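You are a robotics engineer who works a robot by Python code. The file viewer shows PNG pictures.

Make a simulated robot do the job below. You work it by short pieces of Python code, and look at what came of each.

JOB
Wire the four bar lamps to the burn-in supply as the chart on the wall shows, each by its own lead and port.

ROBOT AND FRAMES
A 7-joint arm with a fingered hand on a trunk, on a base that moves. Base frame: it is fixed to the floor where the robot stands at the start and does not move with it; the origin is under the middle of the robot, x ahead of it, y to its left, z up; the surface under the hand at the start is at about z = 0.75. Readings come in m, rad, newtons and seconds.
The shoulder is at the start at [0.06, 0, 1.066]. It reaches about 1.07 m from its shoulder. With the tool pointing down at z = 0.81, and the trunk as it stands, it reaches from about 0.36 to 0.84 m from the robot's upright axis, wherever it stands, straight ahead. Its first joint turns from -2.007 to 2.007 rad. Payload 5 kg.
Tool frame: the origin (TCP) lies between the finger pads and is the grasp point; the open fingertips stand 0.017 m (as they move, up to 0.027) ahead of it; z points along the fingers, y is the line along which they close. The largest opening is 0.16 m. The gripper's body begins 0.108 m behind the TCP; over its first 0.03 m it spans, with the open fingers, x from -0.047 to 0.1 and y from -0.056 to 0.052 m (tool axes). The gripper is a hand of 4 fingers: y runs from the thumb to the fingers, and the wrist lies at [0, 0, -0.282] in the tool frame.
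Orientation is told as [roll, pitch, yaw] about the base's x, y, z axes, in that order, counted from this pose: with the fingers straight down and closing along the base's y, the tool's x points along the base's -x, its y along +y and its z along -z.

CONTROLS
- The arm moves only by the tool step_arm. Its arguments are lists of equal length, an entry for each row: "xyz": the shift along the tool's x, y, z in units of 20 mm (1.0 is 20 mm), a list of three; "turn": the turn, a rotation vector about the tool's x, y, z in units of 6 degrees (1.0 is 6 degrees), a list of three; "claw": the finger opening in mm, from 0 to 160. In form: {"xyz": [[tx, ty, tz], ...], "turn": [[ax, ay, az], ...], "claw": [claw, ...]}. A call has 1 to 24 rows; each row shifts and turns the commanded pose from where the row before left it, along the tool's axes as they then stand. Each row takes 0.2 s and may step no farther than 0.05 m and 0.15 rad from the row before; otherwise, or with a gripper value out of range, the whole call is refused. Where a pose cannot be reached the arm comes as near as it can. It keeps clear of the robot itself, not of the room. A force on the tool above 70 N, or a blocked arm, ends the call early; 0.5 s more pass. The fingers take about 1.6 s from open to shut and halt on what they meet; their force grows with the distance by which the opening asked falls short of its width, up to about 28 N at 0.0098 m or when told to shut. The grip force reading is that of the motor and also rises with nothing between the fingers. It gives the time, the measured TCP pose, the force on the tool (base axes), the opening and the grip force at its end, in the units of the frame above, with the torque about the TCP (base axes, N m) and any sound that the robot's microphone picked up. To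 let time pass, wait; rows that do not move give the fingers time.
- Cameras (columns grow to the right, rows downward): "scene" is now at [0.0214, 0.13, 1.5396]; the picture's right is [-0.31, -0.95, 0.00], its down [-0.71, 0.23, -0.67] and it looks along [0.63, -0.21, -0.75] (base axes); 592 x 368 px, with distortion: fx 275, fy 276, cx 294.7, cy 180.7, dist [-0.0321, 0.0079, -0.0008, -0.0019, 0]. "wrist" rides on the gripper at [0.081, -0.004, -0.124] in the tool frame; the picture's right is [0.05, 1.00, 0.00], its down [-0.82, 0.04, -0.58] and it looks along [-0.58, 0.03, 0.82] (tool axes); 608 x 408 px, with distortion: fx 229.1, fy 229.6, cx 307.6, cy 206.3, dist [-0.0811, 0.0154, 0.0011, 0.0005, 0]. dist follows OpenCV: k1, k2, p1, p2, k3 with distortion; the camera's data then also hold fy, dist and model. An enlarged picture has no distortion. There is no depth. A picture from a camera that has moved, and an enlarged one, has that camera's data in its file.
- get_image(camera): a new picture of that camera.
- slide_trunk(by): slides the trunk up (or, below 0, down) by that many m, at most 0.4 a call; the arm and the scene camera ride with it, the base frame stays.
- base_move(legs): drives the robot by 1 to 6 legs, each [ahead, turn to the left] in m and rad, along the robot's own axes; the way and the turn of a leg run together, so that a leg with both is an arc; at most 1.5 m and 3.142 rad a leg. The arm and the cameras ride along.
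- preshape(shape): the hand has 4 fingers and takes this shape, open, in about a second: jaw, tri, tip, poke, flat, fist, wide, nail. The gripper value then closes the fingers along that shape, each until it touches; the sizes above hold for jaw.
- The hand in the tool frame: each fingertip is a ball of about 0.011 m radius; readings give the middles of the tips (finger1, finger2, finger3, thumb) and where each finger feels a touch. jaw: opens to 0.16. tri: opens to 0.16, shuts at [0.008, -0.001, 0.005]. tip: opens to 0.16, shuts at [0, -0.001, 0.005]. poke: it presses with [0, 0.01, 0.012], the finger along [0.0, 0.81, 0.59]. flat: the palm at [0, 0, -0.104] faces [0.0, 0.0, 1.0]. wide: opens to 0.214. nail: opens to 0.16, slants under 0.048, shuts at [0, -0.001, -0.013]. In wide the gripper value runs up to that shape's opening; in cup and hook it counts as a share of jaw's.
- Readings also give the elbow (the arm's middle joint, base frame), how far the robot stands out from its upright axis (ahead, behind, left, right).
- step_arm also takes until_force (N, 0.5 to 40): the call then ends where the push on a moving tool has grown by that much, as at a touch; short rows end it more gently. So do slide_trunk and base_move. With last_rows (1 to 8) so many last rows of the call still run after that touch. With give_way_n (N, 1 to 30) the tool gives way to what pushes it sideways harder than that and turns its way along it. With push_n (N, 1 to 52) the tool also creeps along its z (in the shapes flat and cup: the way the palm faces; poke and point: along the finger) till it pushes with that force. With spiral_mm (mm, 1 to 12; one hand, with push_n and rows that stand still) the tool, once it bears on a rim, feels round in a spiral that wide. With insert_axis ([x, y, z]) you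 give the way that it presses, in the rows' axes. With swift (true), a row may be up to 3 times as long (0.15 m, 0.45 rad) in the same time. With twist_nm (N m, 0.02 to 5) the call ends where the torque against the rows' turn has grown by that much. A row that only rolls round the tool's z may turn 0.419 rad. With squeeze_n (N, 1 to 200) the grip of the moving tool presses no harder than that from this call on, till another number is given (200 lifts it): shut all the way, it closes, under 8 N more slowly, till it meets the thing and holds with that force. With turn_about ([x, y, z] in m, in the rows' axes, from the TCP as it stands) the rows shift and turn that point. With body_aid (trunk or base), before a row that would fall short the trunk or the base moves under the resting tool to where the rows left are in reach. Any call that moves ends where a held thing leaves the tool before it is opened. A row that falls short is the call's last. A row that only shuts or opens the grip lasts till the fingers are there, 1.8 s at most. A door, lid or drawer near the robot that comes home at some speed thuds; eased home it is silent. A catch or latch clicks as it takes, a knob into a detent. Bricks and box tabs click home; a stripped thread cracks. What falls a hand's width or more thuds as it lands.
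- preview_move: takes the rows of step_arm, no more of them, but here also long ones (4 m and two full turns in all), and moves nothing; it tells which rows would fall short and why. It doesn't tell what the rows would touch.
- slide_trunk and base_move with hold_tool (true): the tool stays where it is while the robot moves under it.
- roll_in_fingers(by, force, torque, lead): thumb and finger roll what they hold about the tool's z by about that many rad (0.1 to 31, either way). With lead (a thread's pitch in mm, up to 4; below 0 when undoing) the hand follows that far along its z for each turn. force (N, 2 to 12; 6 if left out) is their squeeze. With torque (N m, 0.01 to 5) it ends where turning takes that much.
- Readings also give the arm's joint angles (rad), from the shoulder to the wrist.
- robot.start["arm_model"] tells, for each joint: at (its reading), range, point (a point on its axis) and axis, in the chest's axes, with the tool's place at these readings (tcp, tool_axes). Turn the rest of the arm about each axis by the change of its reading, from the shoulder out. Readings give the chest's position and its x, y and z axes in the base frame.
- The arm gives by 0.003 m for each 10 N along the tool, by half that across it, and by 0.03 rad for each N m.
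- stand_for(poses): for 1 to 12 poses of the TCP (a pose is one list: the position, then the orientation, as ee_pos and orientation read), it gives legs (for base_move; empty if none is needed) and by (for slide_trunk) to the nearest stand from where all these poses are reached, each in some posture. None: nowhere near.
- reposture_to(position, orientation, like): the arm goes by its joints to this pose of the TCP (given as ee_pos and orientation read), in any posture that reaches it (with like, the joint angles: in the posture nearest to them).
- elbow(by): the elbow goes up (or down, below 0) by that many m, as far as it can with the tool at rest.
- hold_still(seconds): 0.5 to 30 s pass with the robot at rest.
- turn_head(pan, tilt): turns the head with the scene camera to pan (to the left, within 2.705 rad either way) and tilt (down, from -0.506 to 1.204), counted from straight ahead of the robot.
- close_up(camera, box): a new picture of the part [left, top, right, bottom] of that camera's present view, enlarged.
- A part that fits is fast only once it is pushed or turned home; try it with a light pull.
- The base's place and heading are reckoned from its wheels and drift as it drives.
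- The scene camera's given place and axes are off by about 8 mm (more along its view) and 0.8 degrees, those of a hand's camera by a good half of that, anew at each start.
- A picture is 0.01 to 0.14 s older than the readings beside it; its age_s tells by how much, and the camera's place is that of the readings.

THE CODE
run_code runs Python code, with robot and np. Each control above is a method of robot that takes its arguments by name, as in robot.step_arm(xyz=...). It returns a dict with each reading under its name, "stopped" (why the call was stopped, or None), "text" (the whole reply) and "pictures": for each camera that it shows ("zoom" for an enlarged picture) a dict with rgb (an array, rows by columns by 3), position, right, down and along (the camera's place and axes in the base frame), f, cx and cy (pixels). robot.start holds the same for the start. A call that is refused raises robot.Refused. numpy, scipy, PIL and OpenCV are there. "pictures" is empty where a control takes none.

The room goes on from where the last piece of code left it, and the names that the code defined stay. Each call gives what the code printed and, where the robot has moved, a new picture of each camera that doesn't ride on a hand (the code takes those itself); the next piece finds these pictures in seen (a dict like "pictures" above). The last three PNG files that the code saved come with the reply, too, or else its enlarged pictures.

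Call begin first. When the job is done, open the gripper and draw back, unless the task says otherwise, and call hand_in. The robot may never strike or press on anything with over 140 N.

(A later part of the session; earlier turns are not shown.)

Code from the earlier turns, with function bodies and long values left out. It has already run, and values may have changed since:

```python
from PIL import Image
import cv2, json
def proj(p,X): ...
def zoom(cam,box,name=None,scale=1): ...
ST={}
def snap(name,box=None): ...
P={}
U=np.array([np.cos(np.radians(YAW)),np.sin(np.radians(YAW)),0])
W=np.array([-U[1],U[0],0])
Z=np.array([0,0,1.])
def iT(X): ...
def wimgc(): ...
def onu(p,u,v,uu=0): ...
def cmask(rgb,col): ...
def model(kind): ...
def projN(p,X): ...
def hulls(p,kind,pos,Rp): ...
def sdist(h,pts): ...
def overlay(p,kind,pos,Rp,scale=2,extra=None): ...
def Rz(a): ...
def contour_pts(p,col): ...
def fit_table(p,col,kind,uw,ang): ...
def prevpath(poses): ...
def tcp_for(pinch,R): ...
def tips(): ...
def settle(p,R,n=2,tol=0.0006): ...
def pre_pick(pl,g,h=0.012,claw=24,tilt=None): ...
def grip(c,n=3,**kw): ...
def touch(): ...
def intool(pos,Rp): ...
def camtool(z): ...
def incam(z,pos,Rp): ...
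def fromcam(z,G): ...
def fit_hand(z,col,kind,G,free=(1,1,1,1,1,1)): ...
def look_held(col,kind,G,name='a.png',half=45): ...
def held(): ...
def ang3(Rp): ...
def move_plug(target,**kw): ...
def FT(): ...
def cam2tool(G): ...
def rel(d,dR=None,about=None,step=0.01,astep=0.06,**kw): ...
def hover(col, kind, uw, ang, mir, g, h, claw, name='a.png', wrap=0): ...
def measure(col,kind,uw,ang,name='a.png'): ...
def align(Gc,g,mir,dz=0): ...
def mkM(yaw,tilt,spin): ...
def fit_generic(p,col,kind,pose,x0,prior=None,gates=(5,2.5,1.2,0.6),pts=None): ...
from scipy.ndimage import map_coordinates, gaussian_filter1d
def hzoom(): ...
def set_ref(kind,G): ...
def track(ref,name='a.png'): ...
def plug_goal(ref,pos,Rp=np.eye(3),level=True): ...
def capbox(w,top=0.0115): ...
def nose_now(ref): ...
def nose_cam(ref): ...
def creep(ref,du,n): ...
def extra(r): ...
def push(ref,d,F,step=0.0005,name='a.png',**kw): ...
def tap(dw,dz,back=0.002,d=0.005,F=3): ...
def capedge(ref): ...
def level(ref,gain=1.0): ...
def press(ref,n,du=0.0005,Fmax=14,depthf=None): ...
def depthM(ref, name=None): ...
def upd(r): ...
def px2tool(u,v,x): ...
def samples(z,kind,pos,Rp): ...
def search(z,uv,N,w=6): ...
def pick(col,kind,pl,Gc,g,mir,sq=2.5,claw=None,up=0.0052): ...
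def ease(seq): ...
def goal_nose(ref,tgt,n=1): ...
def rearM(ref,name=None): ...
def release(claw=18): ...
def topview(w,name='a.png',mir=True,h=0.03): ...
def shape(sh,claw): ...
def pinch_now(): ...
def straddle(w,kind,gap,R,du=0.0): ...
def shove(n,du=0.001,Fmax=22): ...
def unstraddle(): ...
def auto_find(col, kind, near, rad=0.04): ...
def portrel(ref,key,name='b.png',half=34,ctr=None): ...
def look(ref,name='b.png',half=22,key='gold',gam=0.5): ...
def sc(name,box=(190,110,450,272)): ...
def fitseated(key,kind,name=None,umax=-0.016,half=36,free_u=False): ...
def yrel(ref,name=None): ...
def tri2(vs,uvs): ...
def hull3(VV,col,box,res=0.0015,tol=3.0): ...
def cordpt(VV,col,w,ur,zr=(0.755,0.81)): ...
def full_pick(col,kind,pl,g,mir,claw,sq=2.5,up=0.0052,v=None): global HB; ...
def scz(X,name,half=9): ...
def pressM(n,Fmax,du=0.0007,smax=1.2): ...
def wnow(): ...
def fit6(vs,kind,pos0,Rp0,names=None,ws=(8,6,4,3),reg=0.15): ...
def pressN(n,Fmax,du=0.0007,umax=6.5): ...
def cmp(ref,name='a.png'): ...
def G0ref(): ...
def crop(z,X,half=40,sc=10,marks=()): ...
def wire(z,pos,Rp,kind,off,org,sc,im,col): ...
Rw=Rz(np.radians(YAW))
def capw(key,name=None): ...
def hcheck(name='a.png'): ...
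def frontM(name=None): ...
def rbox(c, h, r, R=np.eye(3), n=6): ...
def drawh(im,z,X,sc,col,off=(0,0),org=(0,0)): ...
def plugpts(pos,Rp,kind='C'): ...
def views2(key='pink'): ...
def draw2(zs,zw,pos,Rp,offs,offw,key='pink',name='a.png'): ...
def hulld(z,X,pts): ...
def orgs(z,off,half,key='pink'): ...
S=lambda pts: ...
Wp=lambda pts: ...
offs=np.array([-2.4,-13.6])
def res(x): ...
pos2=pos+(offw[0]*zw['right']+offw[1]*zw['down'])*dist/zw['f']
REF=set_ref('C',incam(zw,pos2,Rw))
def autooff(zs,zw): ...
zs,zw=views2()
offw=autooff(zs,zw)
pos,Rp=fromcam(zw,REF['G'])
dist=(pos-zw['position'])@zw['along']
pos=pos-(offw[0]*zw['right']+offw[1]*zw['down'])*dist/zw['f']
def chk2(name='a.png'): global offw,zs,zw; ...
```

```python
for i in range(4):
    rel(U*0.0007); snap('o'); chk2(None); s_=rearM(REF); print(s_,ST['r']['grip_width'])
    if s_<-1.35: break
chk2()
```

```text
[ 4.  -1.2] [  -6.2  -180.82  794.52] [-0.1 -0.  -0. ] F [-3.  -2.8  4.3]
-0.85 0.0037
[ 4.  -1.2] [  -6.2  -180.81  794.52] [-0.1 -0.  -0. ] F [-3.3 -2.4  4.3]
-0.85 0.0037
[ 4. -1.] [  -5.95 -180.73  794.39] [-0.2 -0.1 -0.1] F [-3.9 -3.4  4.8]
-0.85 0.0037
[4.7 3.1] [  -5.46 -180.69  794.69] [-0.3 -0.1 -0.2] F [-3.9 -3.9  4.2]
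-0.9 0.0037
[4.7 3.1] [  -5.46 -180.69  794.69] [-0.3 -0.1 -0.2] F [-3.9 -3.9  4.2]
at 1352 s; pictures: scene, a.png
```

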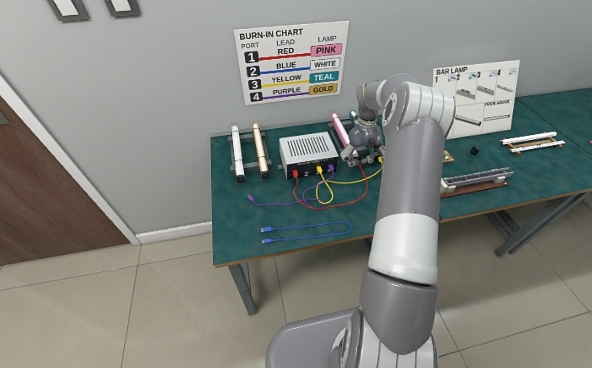

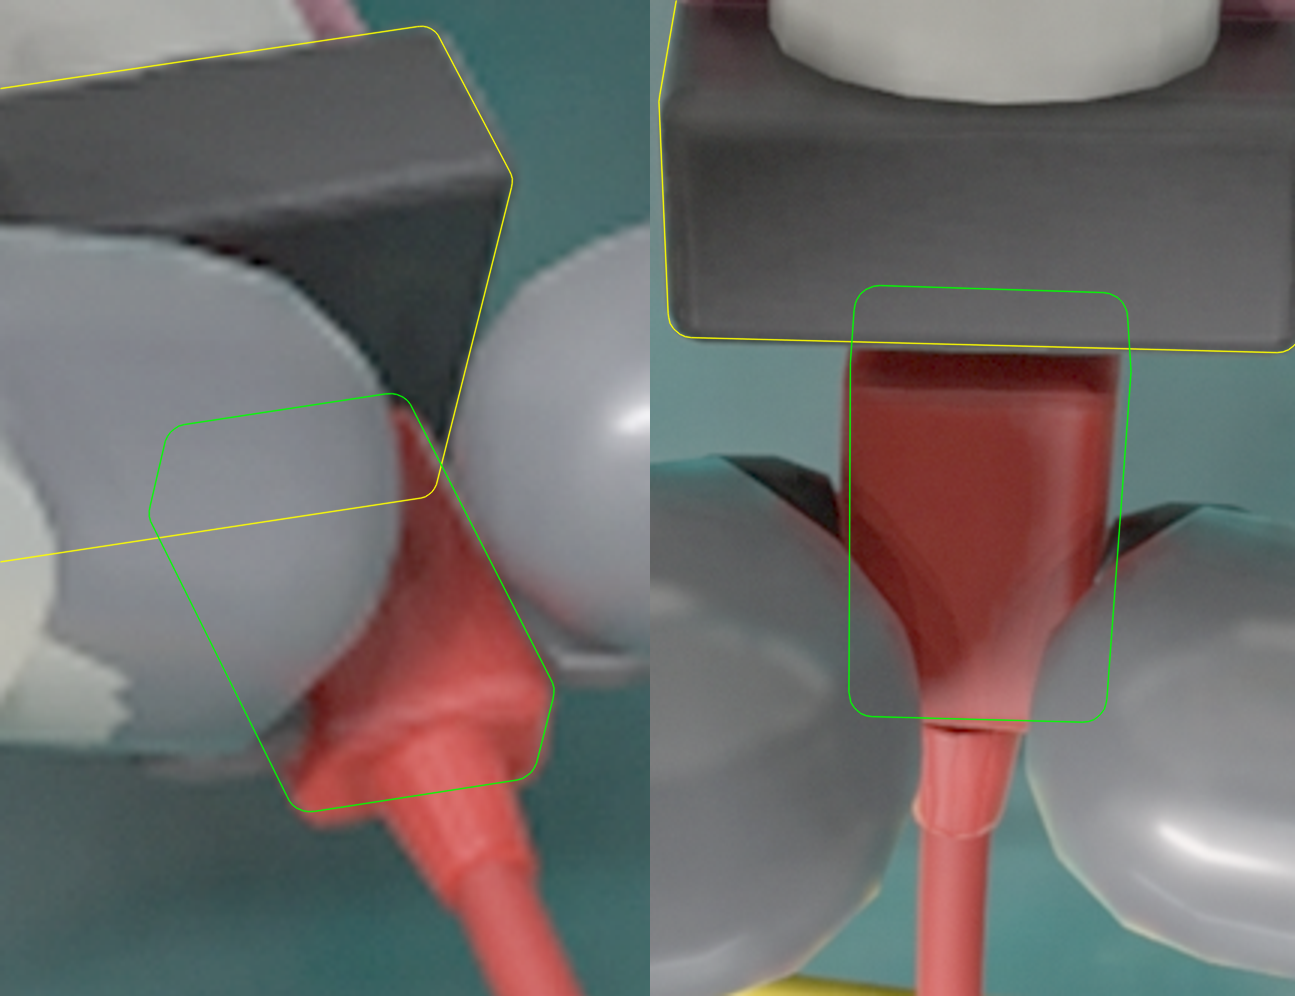

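```python
rel(-U*0.0025,step=0.002); snap('o'); chk2('b.png')
s=robot.get_image(camera='scene')['pictures']['scene']; ims=[]
for key in ('gold','white'):
    u,v=proj(s,P[key]); z=zoom('scene',[u-12,v-7.5,u+12,v+7.5]); c=projN(z,P[key][None])[0]+[0,-14]; org=(int(c[0]-65),int(c[1]-70))
    im=np.array(Image.fromarray((255*(z['rgb']/255.)**0.5).astype(np.uint8)).crop((org[0],org[1],org[0]+130,org[1]+130)).resize((650,650),Image.BICUBIC))
    off=np.array([0,-14.]); drawh(im,z,rbox(P[key]+U*0.006,[0.006,0.0135,0.0115],0.001,Rw),5,(255,255,0),off,org)
    drawh(im,z,np.array([P[key]+W*a*0.00415+Z*b*0.0013 for a in(-1,1) for b in (-1,1)]),5,(0,255,0),off,org); ims.append(im)
    print(key,((projN(z,(P[key]+Z*0.001)[None])-projN(z,P[key][None]))*5).round(1))
Image.fromarray(np.concatenate(ims,1)).save('a.png')
```

```text
[4.3 2.5] [  -5.53 -180.69  794.69] [-0.3 -0.1 -0.1] F [-2.1 -3.2  4.5]
gold [[ -1.7 -14. ]]
white [[ -3.2 -14. ]]
at 1353 s; pictures: scene, b.png, a.png
```

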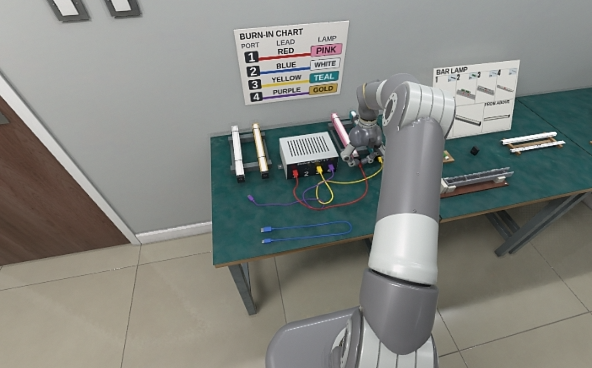

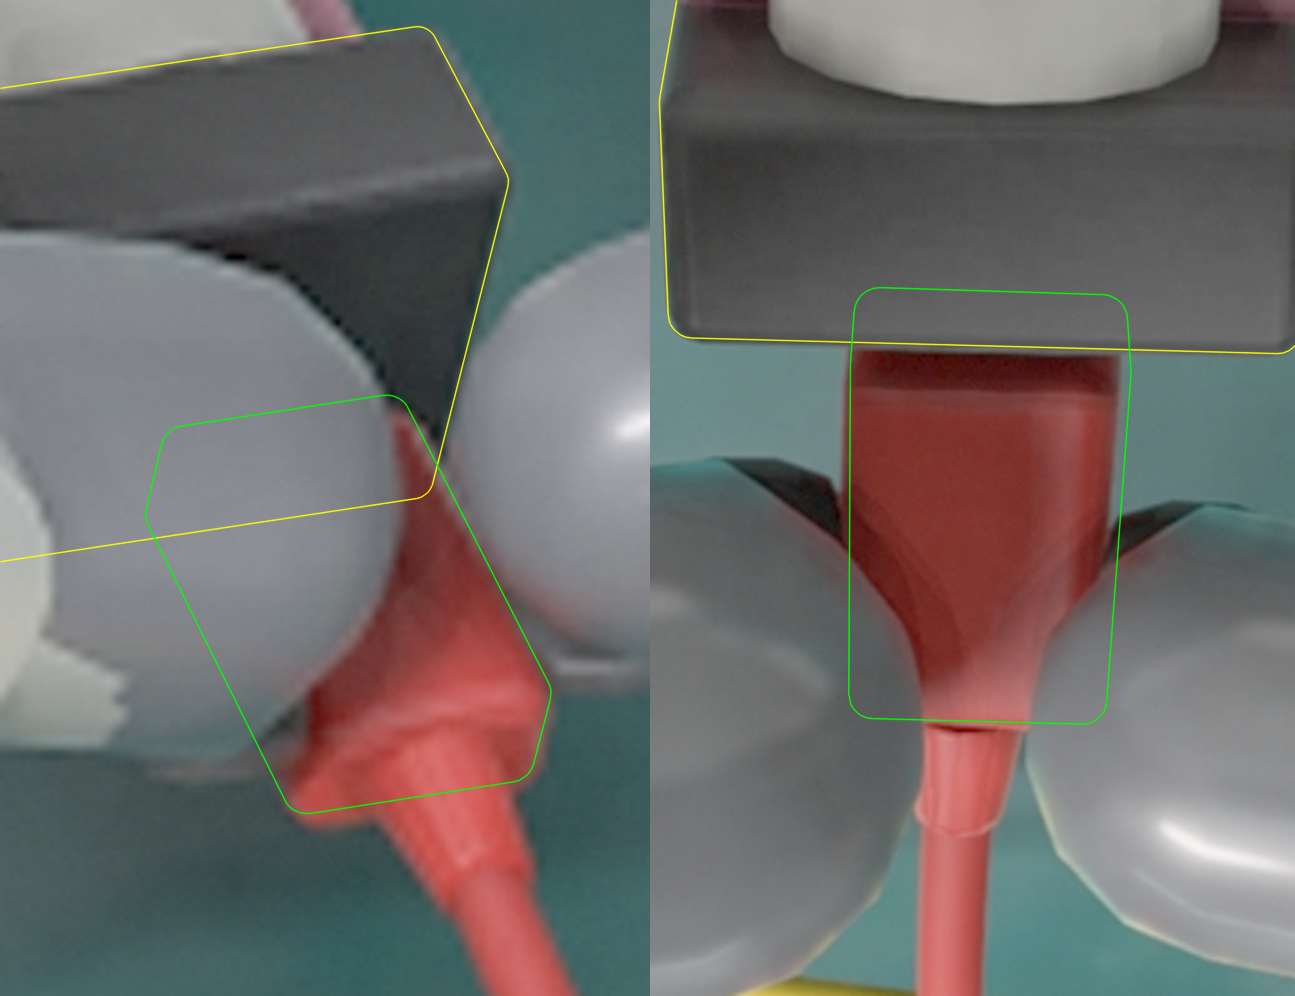

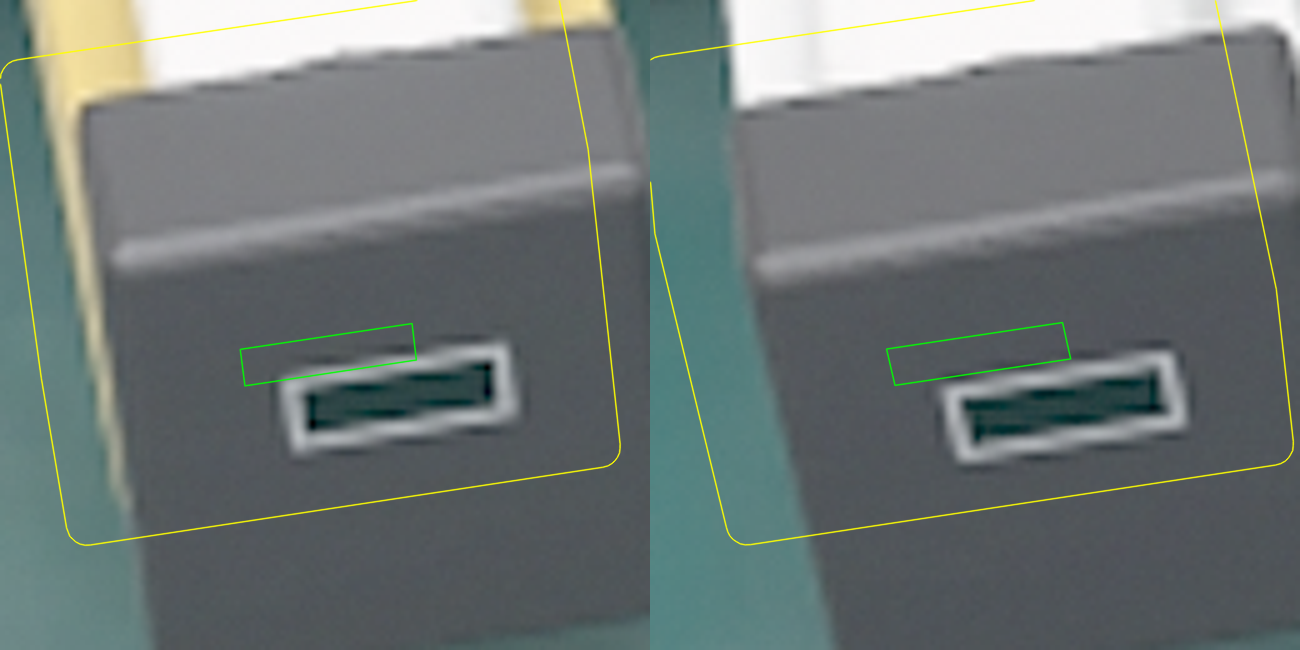

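```python
def capbox(key): return rbox(P[key]+U*0.00525-Z*0.002,[0.00525,0.0135,0.015],0.001,Rw)
def draw2(zs,zw,pos,Rp,offs,offw,key='pink',name='a.png'):
    cap=capbox(key); ims=[]
    for z,off,sc,half in((zs,offs,5,100),(zw,offw,3,166)):
        c=projN(z,(P[key]-U*0.013+Z*0.004)[None])[0]+off; org=(int(c[0]-half*0.65),int(c[1]-half))
        im=np.array(Image.fromarray((255*(z['rgb']/255.)**0.55).astype(np.uint8)).crop((org[0],org[1],org[0]+int(1.3*half),org[1]+2*half)).resize((int(1.3*half)*sc,2*half*sc),Image.BICUBIC))
        drawh(im,z,cap,sc,(255,255,0),off,org); drawh(im,z,plugpts(pos,Rp),sc,(0,255,0),off,org)
        drawh(im,z,np.array([P[key]+W*a*0.0055+Z*b*0.0025 for a in(-1,1) for b in (-1,1)]),sc,(0,255,255),off,org)
        drawh(im,z,np.array([pos+Rp@np.array([c_,a*0.00415,b*0.0013]) for a in(-1,1) for b in (-1,1) for c_ in (0,0.0065)]),sc,(255,0,255),off,org)
        e=(projN(z,np.array([P[key]+U*0.0003+Z*0.0127+W*a*0.013 for a in(-1,1)]))+off-org+.5)*sc-.5; cv2.line(im,tuple(e[0].round().astype(int)),tuple(e[1].round().astype(int)),(255,128,0),1,cv2.LINE_AA)
        ims.append(im[:996])
    Image.fromarray(np.concatenate(ims,1)).save(name)
def autooff(zs,zw,key='pink'):
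    g=zw['rgb'].astype(float).sum(2)
    h=projN(zw,np.array([P[key]+Z*0.0125+U*0.00015+W*w_ for w_ in (0.011,-0.011)])); dy=[]
    ws=np.arange(-0.018,0.018,0.00005); X=P[key]+U*0.004+Z*0.012+np.outer(ws,W); uv=projN(zw,X); gr=gaussian_filter1d(map_coordinates(g,[uv[:,1],uv[:,0]],order=1),3,order=1); n=len(ws)//2
    dx=(uv[gr[:n].argmin(),0]+uv[n+gr[n:].argmax(),0])/2-uv[n,0]
    for q in h:
        t=np.arange(-20,20,0.1); gr=gaussian_filter1d(map_coordinates(g,[q[1]+t,q[0]+dx+0*t],order=1),6,order=1); dy.append(t[gr.argmax()])
    return np.array([dx,np.mean(dy)])
rel(-U*0.003,step=0.002); snap('o'); chk2(None)
rel(-U*0.001-Z*0.0015,step=0.002); snap('o'); chk2(); cmp(REF,'b.png')
```

```text
[-0.9 -7.5] [  -8.15 -180.91  795.52] [-0.1 -0.1  0.4] F [ 1.3 -3.5  2.1]
[  2.6 -17.2] [  -8.91 -180.29  794.11] [-0.4 -0.2  0.4] F [ 1.9 -3.9  3.5]
[(np.float64(94.8), 4), (np.float64(98.0), 6), (np.float64(100.4), 16), (np.float64(108.9), 4), (np.float64(115.5), 6), (np.float64(119.0), 5), (np.float64(263.3), 5), (np.float64(268.7), 29), (np.float64(271.8), 26), (np.float64(315.7), 5), (np.float64(367.0), 5), (np.float64(373.9), 6), (np.float64(389.3), 19)]
[(np.float64(99.2), 4), (np.float64(101.2), 12), (np.float64(113.1), 4), (np.float64(120.5), 7), (np.float64(263.6), 4), (np.float64(268.7), 27), (np.float64(271.9), 26), (np.float64(312.4), 4), (np.float64(374.1), 6), (np.float64(381.0), 6), (np.float64(396.9), 22)]
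at 1355 s; pictures: scene, a.png, b.png
```

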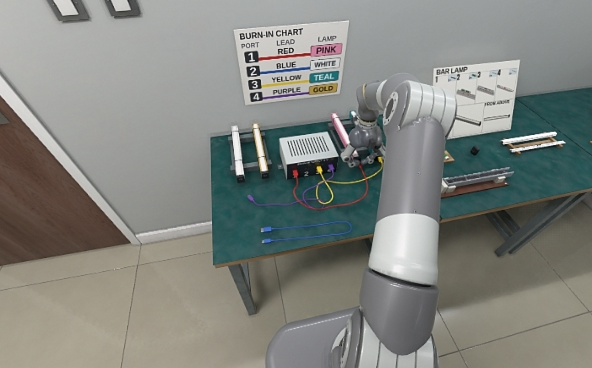

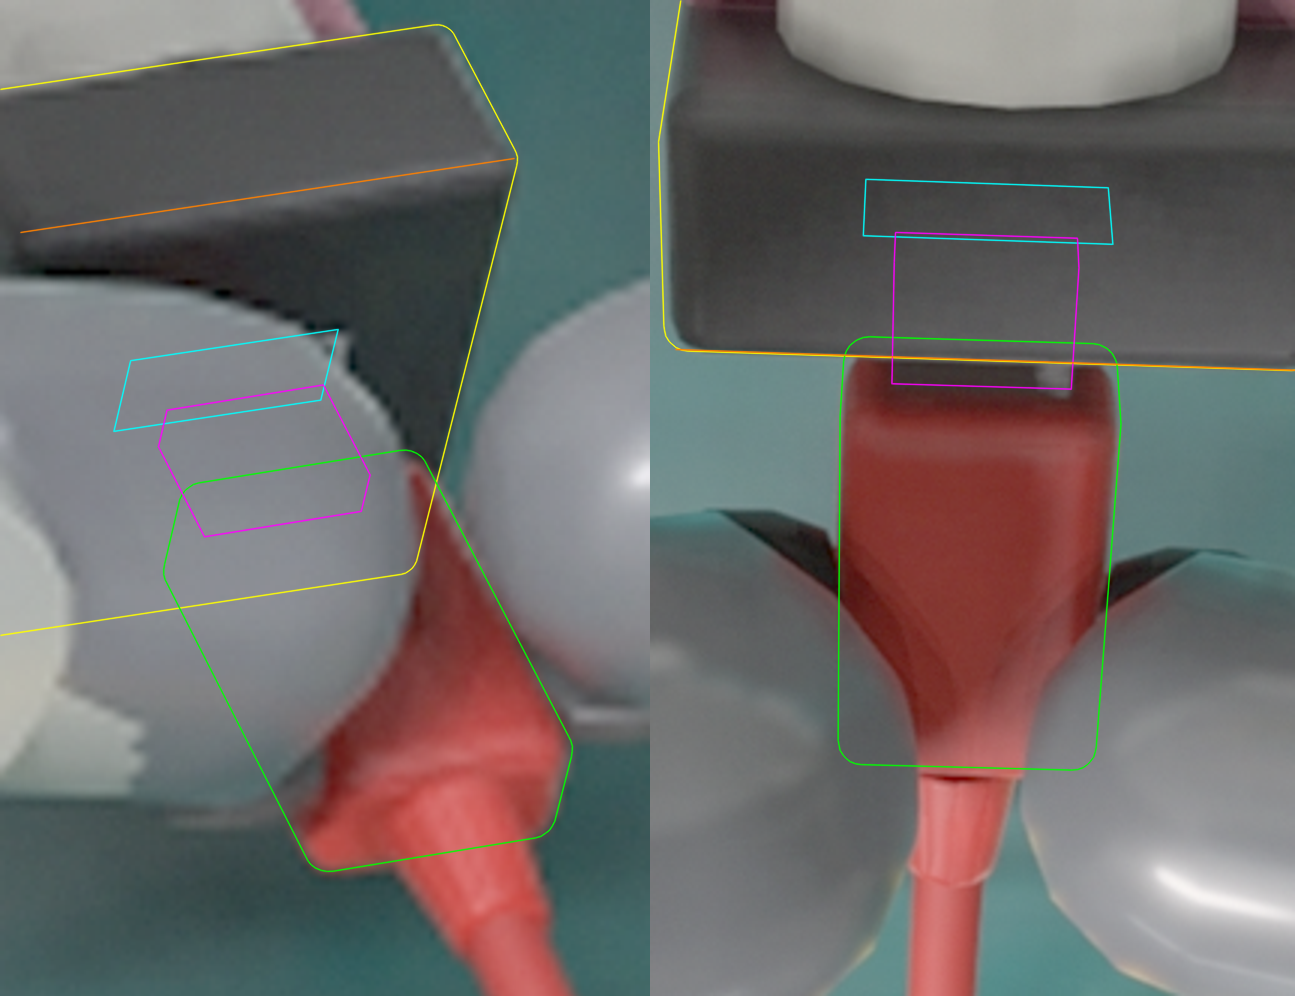

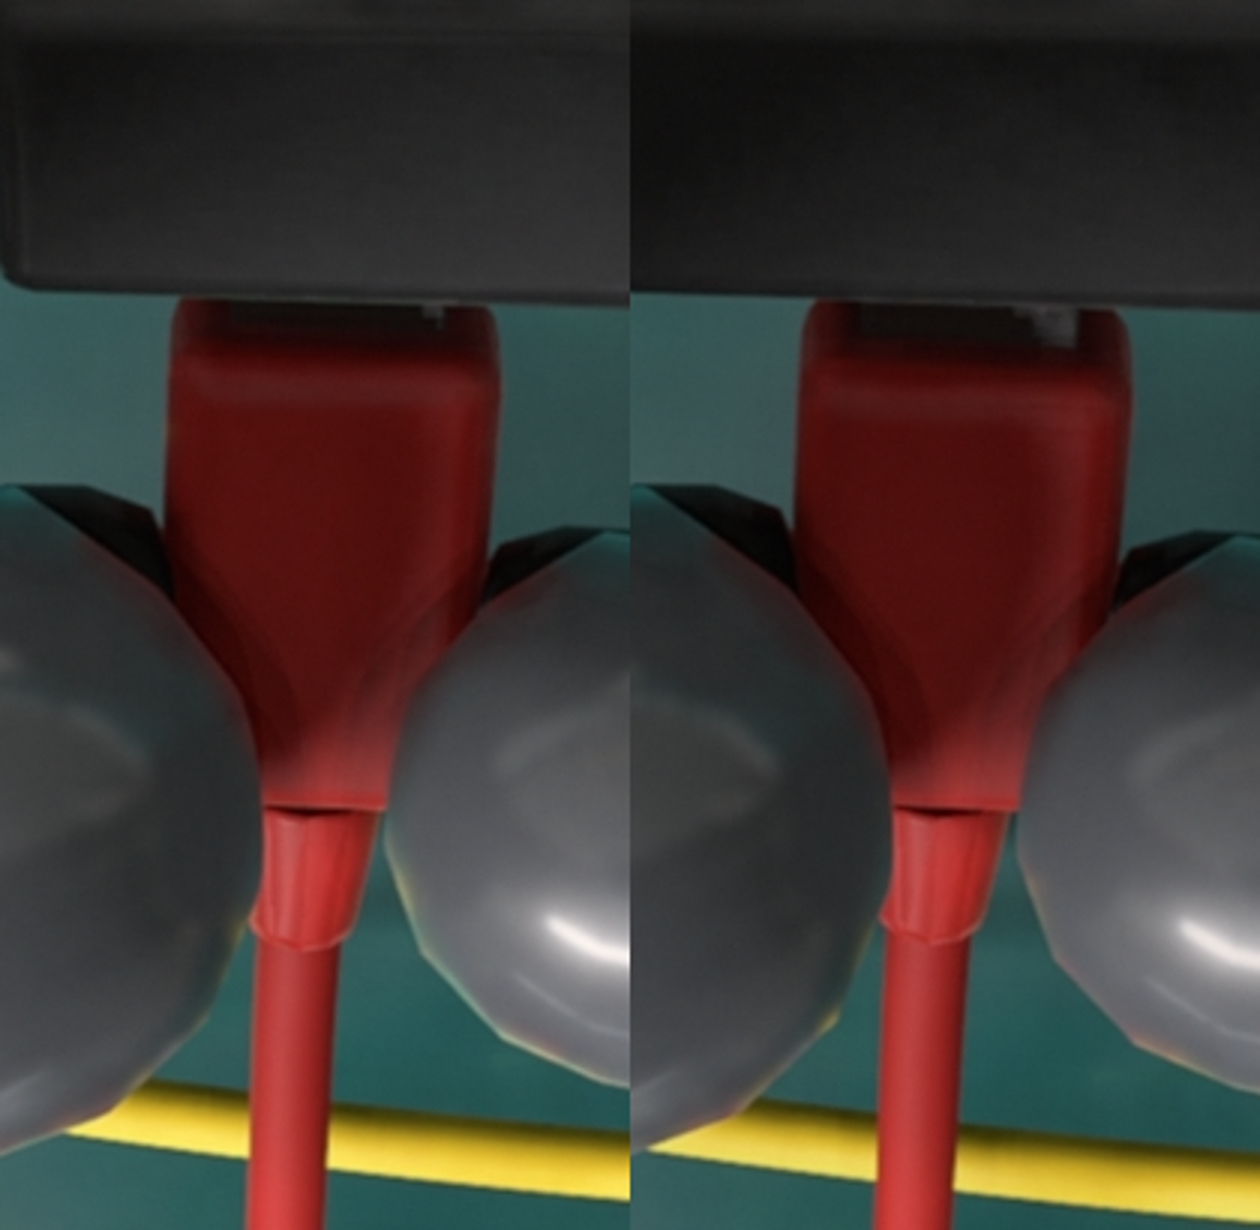

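```python
for i in range(8):
    rel(U*0.0008); snap('o'); pos=chk2(None); s_=rearM(REF)
    if iT(pos)[0]>-0.0074 or s_<-1.3: break
print(s_); chk2()
```

```text
[-0.3 -5. ] [  -7.72 -180.66  793.86] [-0.4 -0.3  0.1] F [-0.3 -2.9  4.4]
[ 9.8 -8.6] [  -7.82 -180.67  793.28] [-0.3 -0.2  0.1] F [-1.  -2.4  3.9]
[10.2 -8.7] [  -7.83 -180.62  793.28] [-0.3 -0.2  0.1] F [-1.1 -2.7  4.5]
[ 9.5 -8.6] [  -7.65 -180.69  793.3 ] [-0.3 -0.2  0.1] F [-1.7 -2.6  4.4]
[  3.8 -13.8] [  -6.92 -180.92  794.03] [-0.3 -0.1 -0. ] F [-2.7 -2.6  3.5]
-0.25
[  3.8 -13.8] [  -6.92 -180.92  794.03] [-0.3 -0.1 -0. ] F [-2.7 -2.6  3.5]
at 1360 s; pictures: scene, a.png
```

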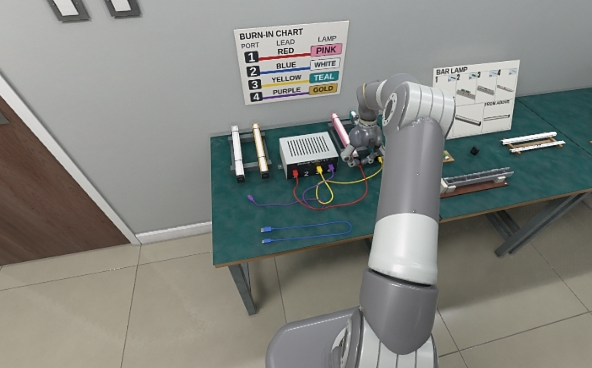

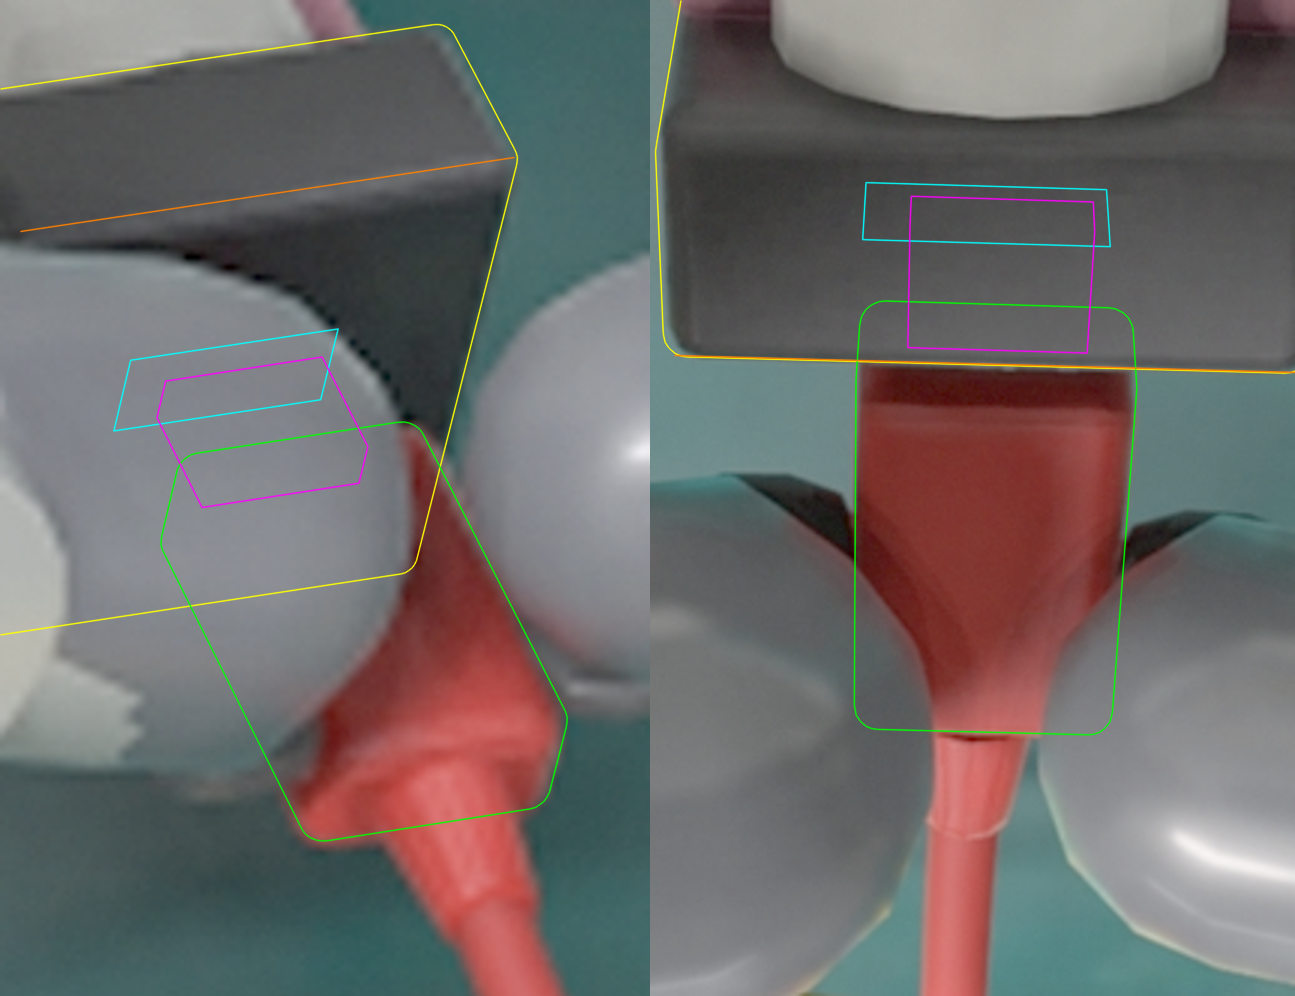

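```python
rel(W*0.0008+Z*0.0008); snap('o'); chk2(None); print(rearM(REF))
for i in range(3):
    rel(U*0.0008); snap('o'); pos=chk2(None); s_=rearM(REF); print(s_,ST['r']['grip_width'])
    if s_<-1.2: break
chk2(); cmp(REF,'b.png')
```

```text
[  3.2 -14.2] [  -6.9  -180.74  794.18] [-0.3 -0.1 -0.1] F [-1.8 -4.3  3. ]
-0.25
[  3.2 -13.8] [  -6.62 -180.67  794.18] [-0.3 -0.1 -0.1] F [-3.4 -4.1  2.3]
-0.3 0.0031
[11.7 -8.4] [  -5.41 -180.54  794.1 ] [-0.1 -0.  -0.3] F [-3.6 -3.8  3.1]
-1.0 0.0024
[12.3 -8.7] [  -5.38 -180.5   794.16] [-0.1  0.  -0.3] F [-4.5 -4.   2.5]
-1.0 0.0024
[12.3 -8.7] [  -5.38 -180.5   794.16] [-0.1  0.  -0.3] F [-4.5 -4.   2.5]
[(np.float64(94.8), 4), (np.float64(98.0), 6), (np.float64(100.4), 16), (np.float64(108.9), 4), (np.float64(115.5), 6), (np.float64(119.0), 5), (np.float64(263.3), 5), (np.float64(268.7), 29), (np.float64(271.8), 26), (np.float64(315.7), 5), (np.float64(367.0), 5), (np.float64(373.9), 6), (np.float64(389.3), 19)]
[(np.float64(29.0), 39), (np.float64(124.0), 5), (np.float64(129.3), 18), (np.float64(142.2), 11), (np.float64(271.4), 25), (np.float64(274.4), 24), (np.float64(309.8), 4), (np.float64(312.5), 4), (np.float64(386.1), 8), (np.float64(393.7), 9)]
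at 1364 s; pictures: scene, a.png, b.png
```

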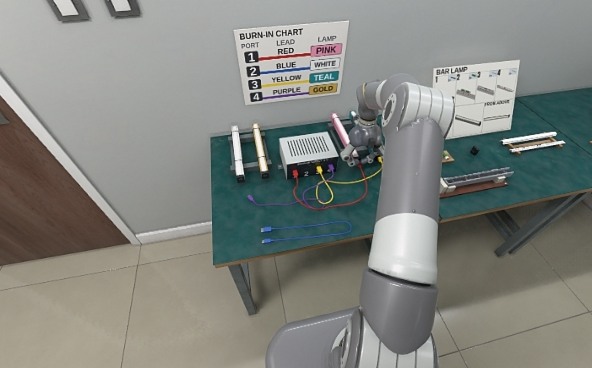

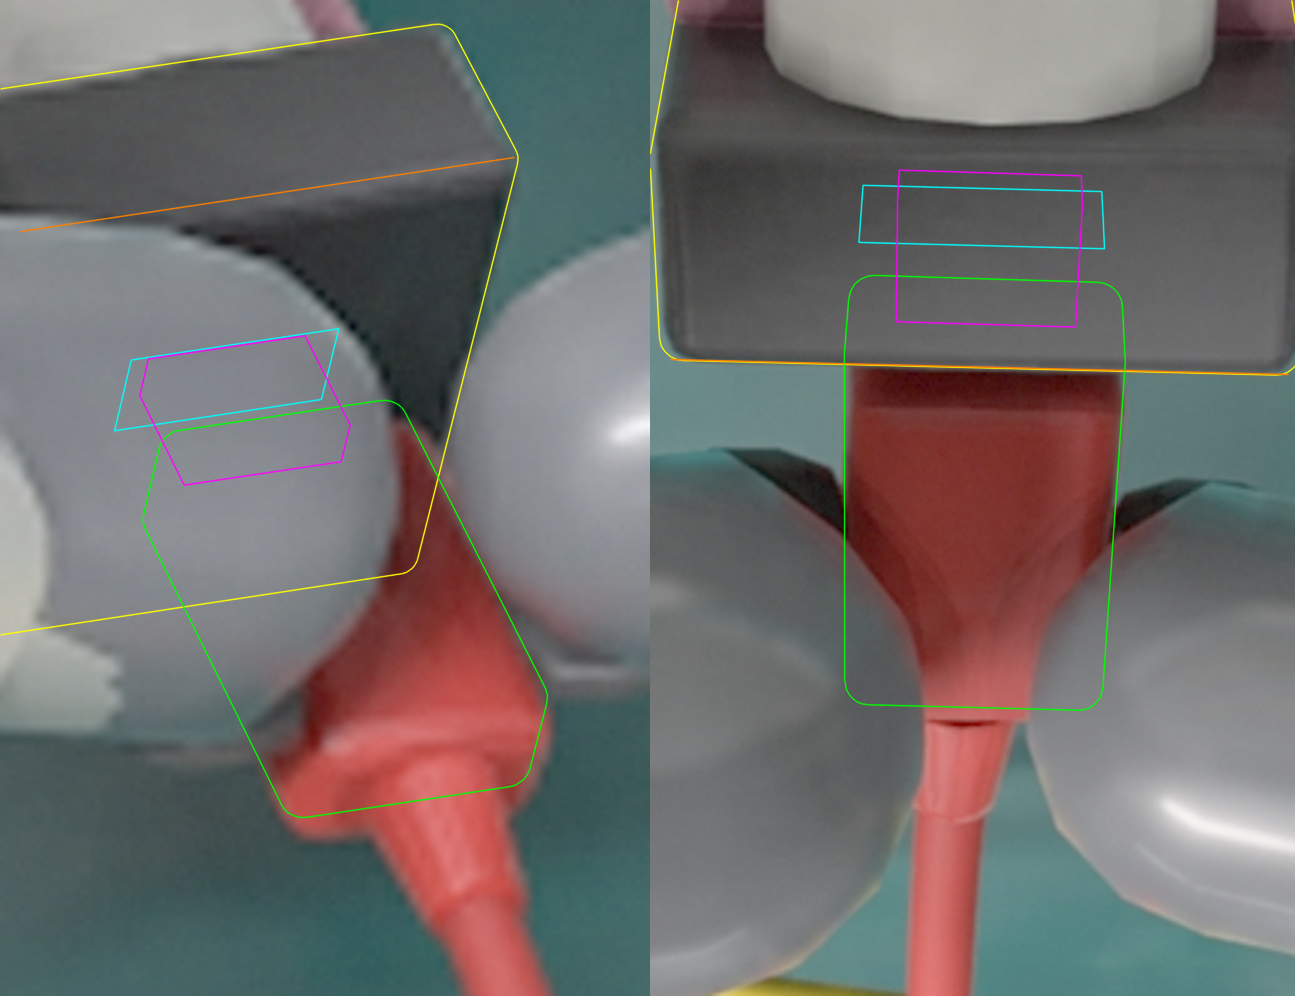

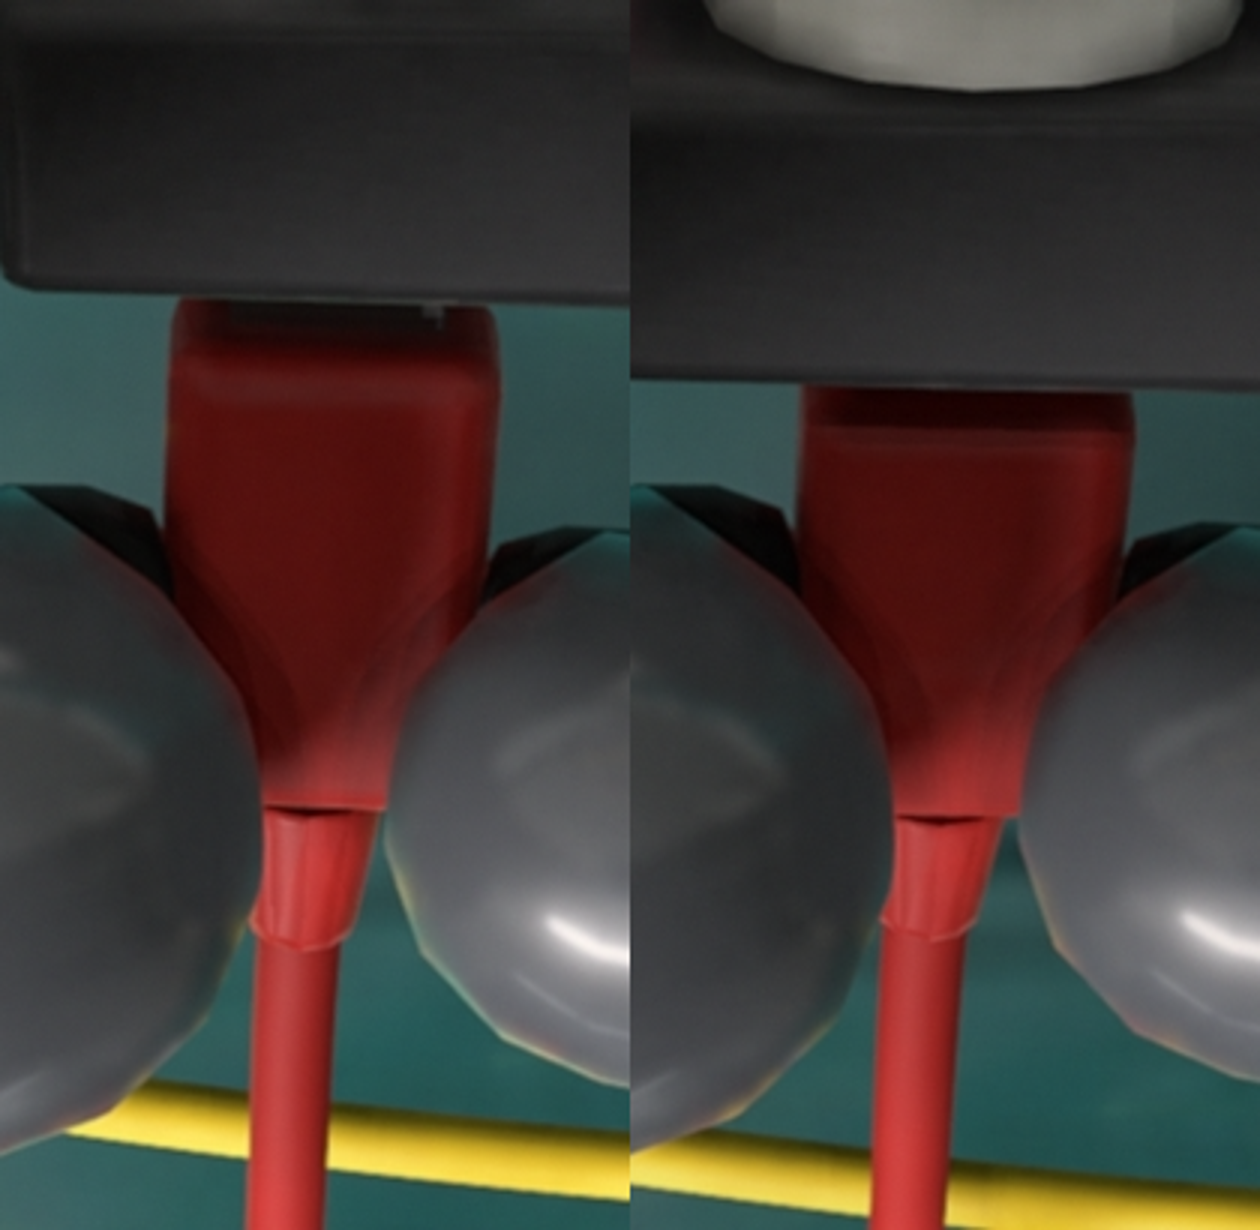

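```python
def prof():
    z=hzoom(); g=cv2.cvtColor(z['rgb'][:,200:410],cv2.COLOR_RGB2LAB).astype(np.float32)
    pr=g[:,100:118].mean(1); gr=np.linalg.norm(gaussian_filter1d(pr,0.8,axis=0,order=1)*[1,2,2],axis=1)
    return [(round(float(i+(gr[i-1]-gr[i+1])/(2*(gr[i-1]-2*gr[i]+gr[i+1]))),1),int(gr[i])) for i in range(60,335) if gr[i]>gr[i-1] and gr[i]>=gr[i+1] and gr[i]>3.5]
print(prof())
for i in range(3):
    rel(Z*0.001-U*0.0002); snap('o'); chk2(None); print(prof(),ST['r']['grip_width'])
    if ST['r']['grip_width']<0.0015: break
chk2(); cmp(REF,'b.png'); print(touch())
```

```text
[(124.0, 5), (129.4, 16), (142.3, 10), (271.4, 23), (274.4, 21), (308.5, 5), (312.6, 4)]
[12.3 -8.6] [  -5.37 -180.5   794.15] [-0.1  0.  -0.3] F [-4.3 -4.   3. ]
[(124.1, 5), (129.4, 18), (142.3, 11), (271.4, 24), (274.4, 23), (308.8, 6), (312.4, 5)] 0.0024
[  6.  -11.5] [  -4.86 -180.59  795.24] [-0.   0.  -0.3] F [-4.1 -4.2  1.4]
[(123.1, 4), (128.2, 20), (141.0, 11), (147.2, 4), (273.3, 26), (276.3, 25), (311.9, 6), (315.9, 6)] 0.0032
[  5.8 -11. ] [  -5.   -180.33  795.37] [-0.   0.  -0.3] F [-2.1 -6.4  0.8]
[(120.8, 5), (126.1, 18), (139.0, 12), (273.4, 25), (276.4, 24), (312.8, 6), (316.2, 6)] 0.003
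[  5.8 -11. ] [  -5.   -180.33  795.37] [-0.   0.  -0.3] F [-2.1 -6.4  0.8]
[(np.float64(94.8), 4), (np.float64(98.0), 6), (np.float64(100.4), 16), (np.float64(108.9), 4), (np.float64(115.5), 6), (np.float64(119.0), 5), (np.float64(263.3), 5), (np.float64(268.7), 29), (np.float64(271.8), 26), (np.float64(315.7), 5), (np.float64(367.0), 5), (np.float64(373.9), 6), (np.float64(389.3), 19)]
[(np.float64(25.8), 40), (np.float64(120.8), 5), (np.float64(126.1), 19), (np.float64(139.0), 12), (np.float64(273.2), 28), (np.float64(276.3), 27), (np.float64(314.2), 5), (np.float64(316.4), 5), (np.float64(382.9), 6), (np.float64(390.2), 7), (np.float64(405.3), 24)]
['touch: [[0.0298, 0.1024, -0.0121], [0.0024, 0.0057, -0.0008], -, [-0.0007, -0.0075, -0.0021]]']
at 1366 s; pictures: scene, a.png, b.png
```

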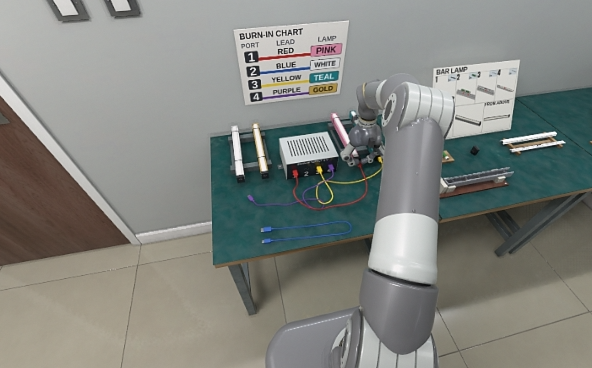

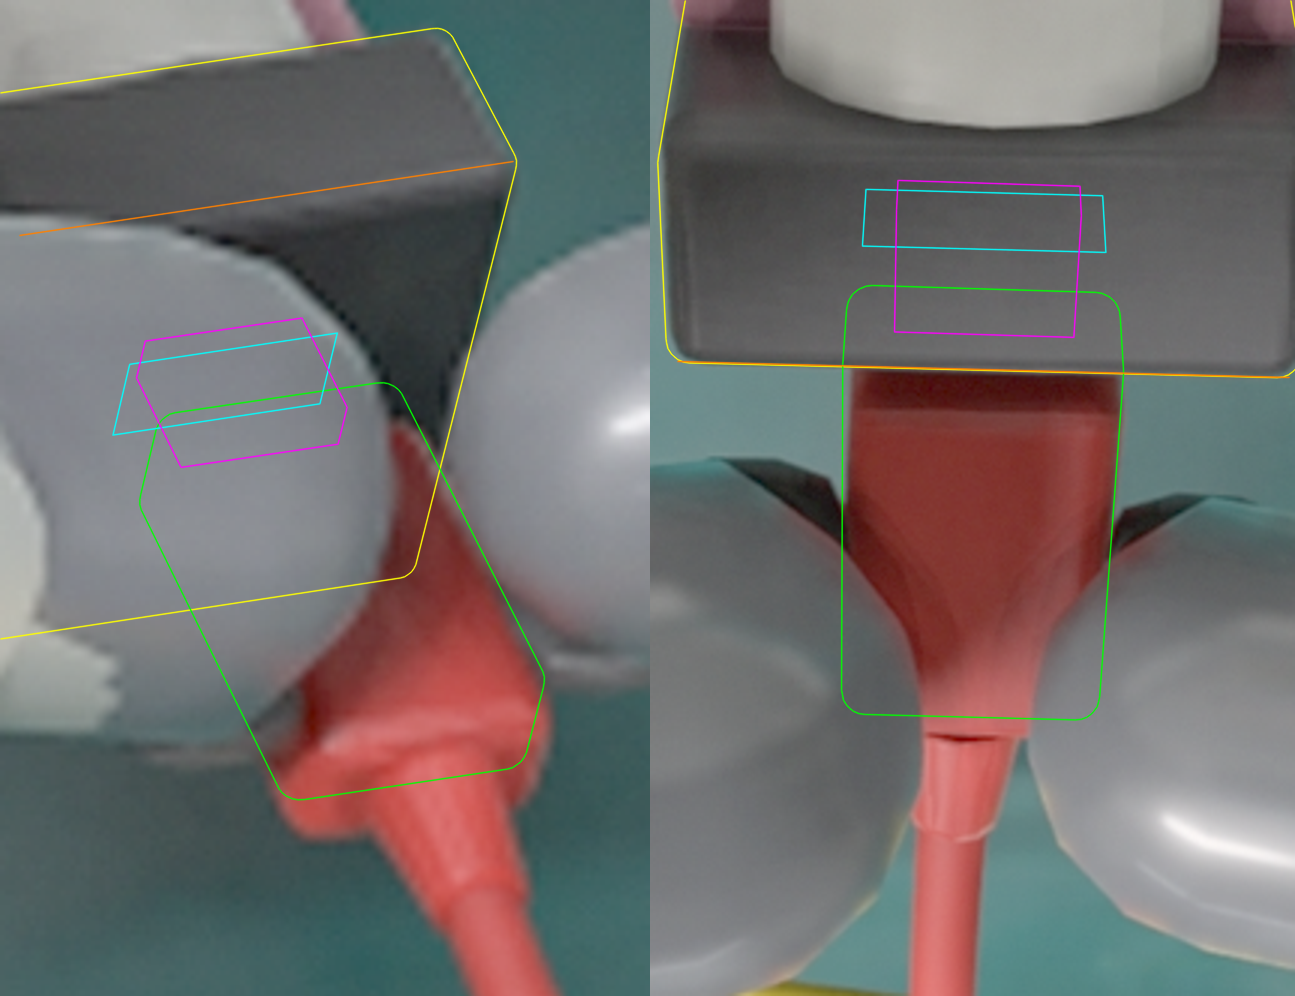

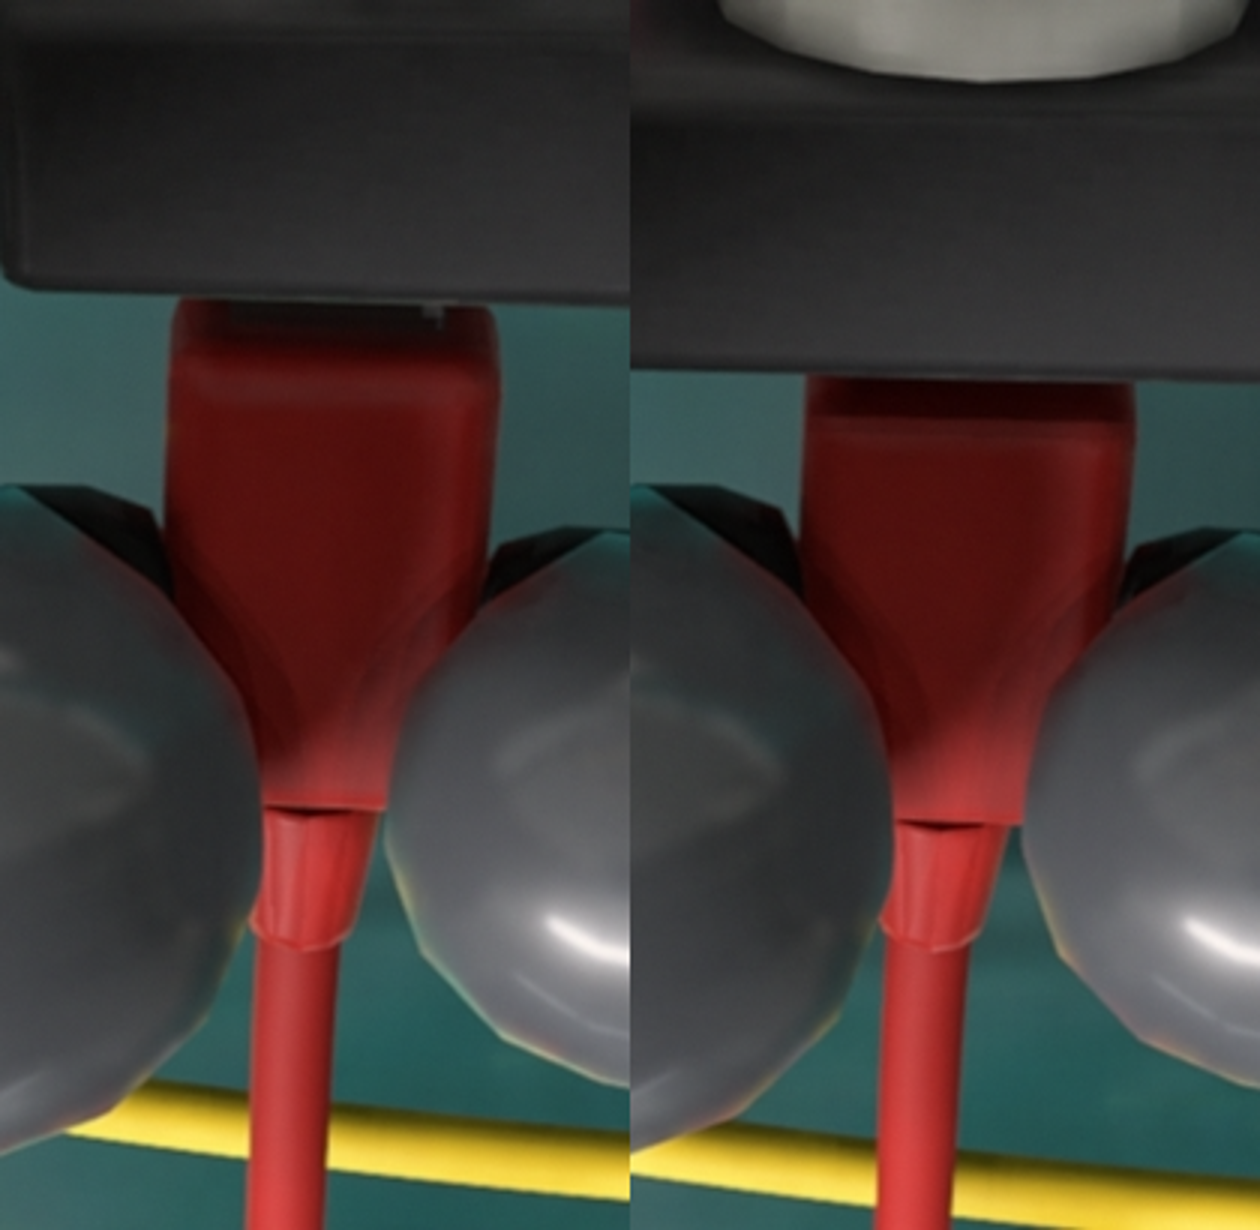

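```python
rel(U*0.0008+Z*0.0007); snap('o'); chk2(None); print(prof(),ST['r']['grip_width'])
for sq in (7.5,9):
    ease([sq]); rel(W*0.0005+U*0.0004); snap('o'); chk2(None); print(sq,prof(),ST['r']['grip_width'])
    if ST['r']['grip_width']<0.0012: break
chk2(); cmp(REF,'b.png'); print(touch())
```

```text
[ 3.1 -9.9] [  -5.02 -180.22  795.82] [ 0.1  0.1 -0.4] F [-4.  -5.9 -0.3]
[(118.9, 5), (124.0, 20), (136.7, 12), (270.7, 4), (275.6, 29), (278.5, 24), (316.8, 5), (320.0, 4)] 0.003
[  3.8 -10.1] [  -4.77 -180.22  796.37] [ 0.1  0.2 -0.4] F [-3.9 -5.6 -0.2]
7.5 [(117.6, 5), (122.7, 16), (135.7, 11), (271.5, 6), (275.9, 27), (279.0, 23), (317.2, 5), (320.7, 4)] 0.0033
[ 7.4 -9.2] [  -4.05 -179.76  796.94] [ 0.2  0.2 -0.4] F [-5.  -6.8  0.1]
9 [(120.6, 6), (125.9, 17), (138.6, 9), (144.1, 3), (271.6, 6), (276.6, 27), (279.4, 23), (319.2, 5)] 0.0027
[ 7.4 -9.2] [  -4.05 -179.76  796.94] [ 0.2  0.2 -0.4] F [-5.  -6.8  0.1]
[(np.float64(94.8), 4), (np.float64(98.0), 6), (np.float64(100.4), 16), (np.float64(108.9), 4), (np.float64(115.5), 6), (np.float64(119.0), 5), (np.float64(263.3), 5), (np.float64(268.7), 29), (np.float64(271.8), 26), (np.float64(315.7), 5), (np.float64(367.0), 5), (np.float64(373.9), 6), (np.float64(389.3), 19)]
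[(np.float64(26.8), 41), (np.float64(120.6), 6), (np.float64(125.8), 17), (np.float64(138.4), 10), (np.float64(271.5), 6), (np.float64(276.2), 29), (np.float64(279.4), 26), (np.float64(321.5), 4), (np.float64(379.1), 5), (np.float64(386.1), 5), (np.float64(401.3), 19)]
['touch: [[0.0307, 0.1033, -0.011], [0.0034, 0.0056, -0.0016], -, [0.0009, -0.0069, -0.0009]]']
at 1371 s; pictures: scene, a.png, b.png
```

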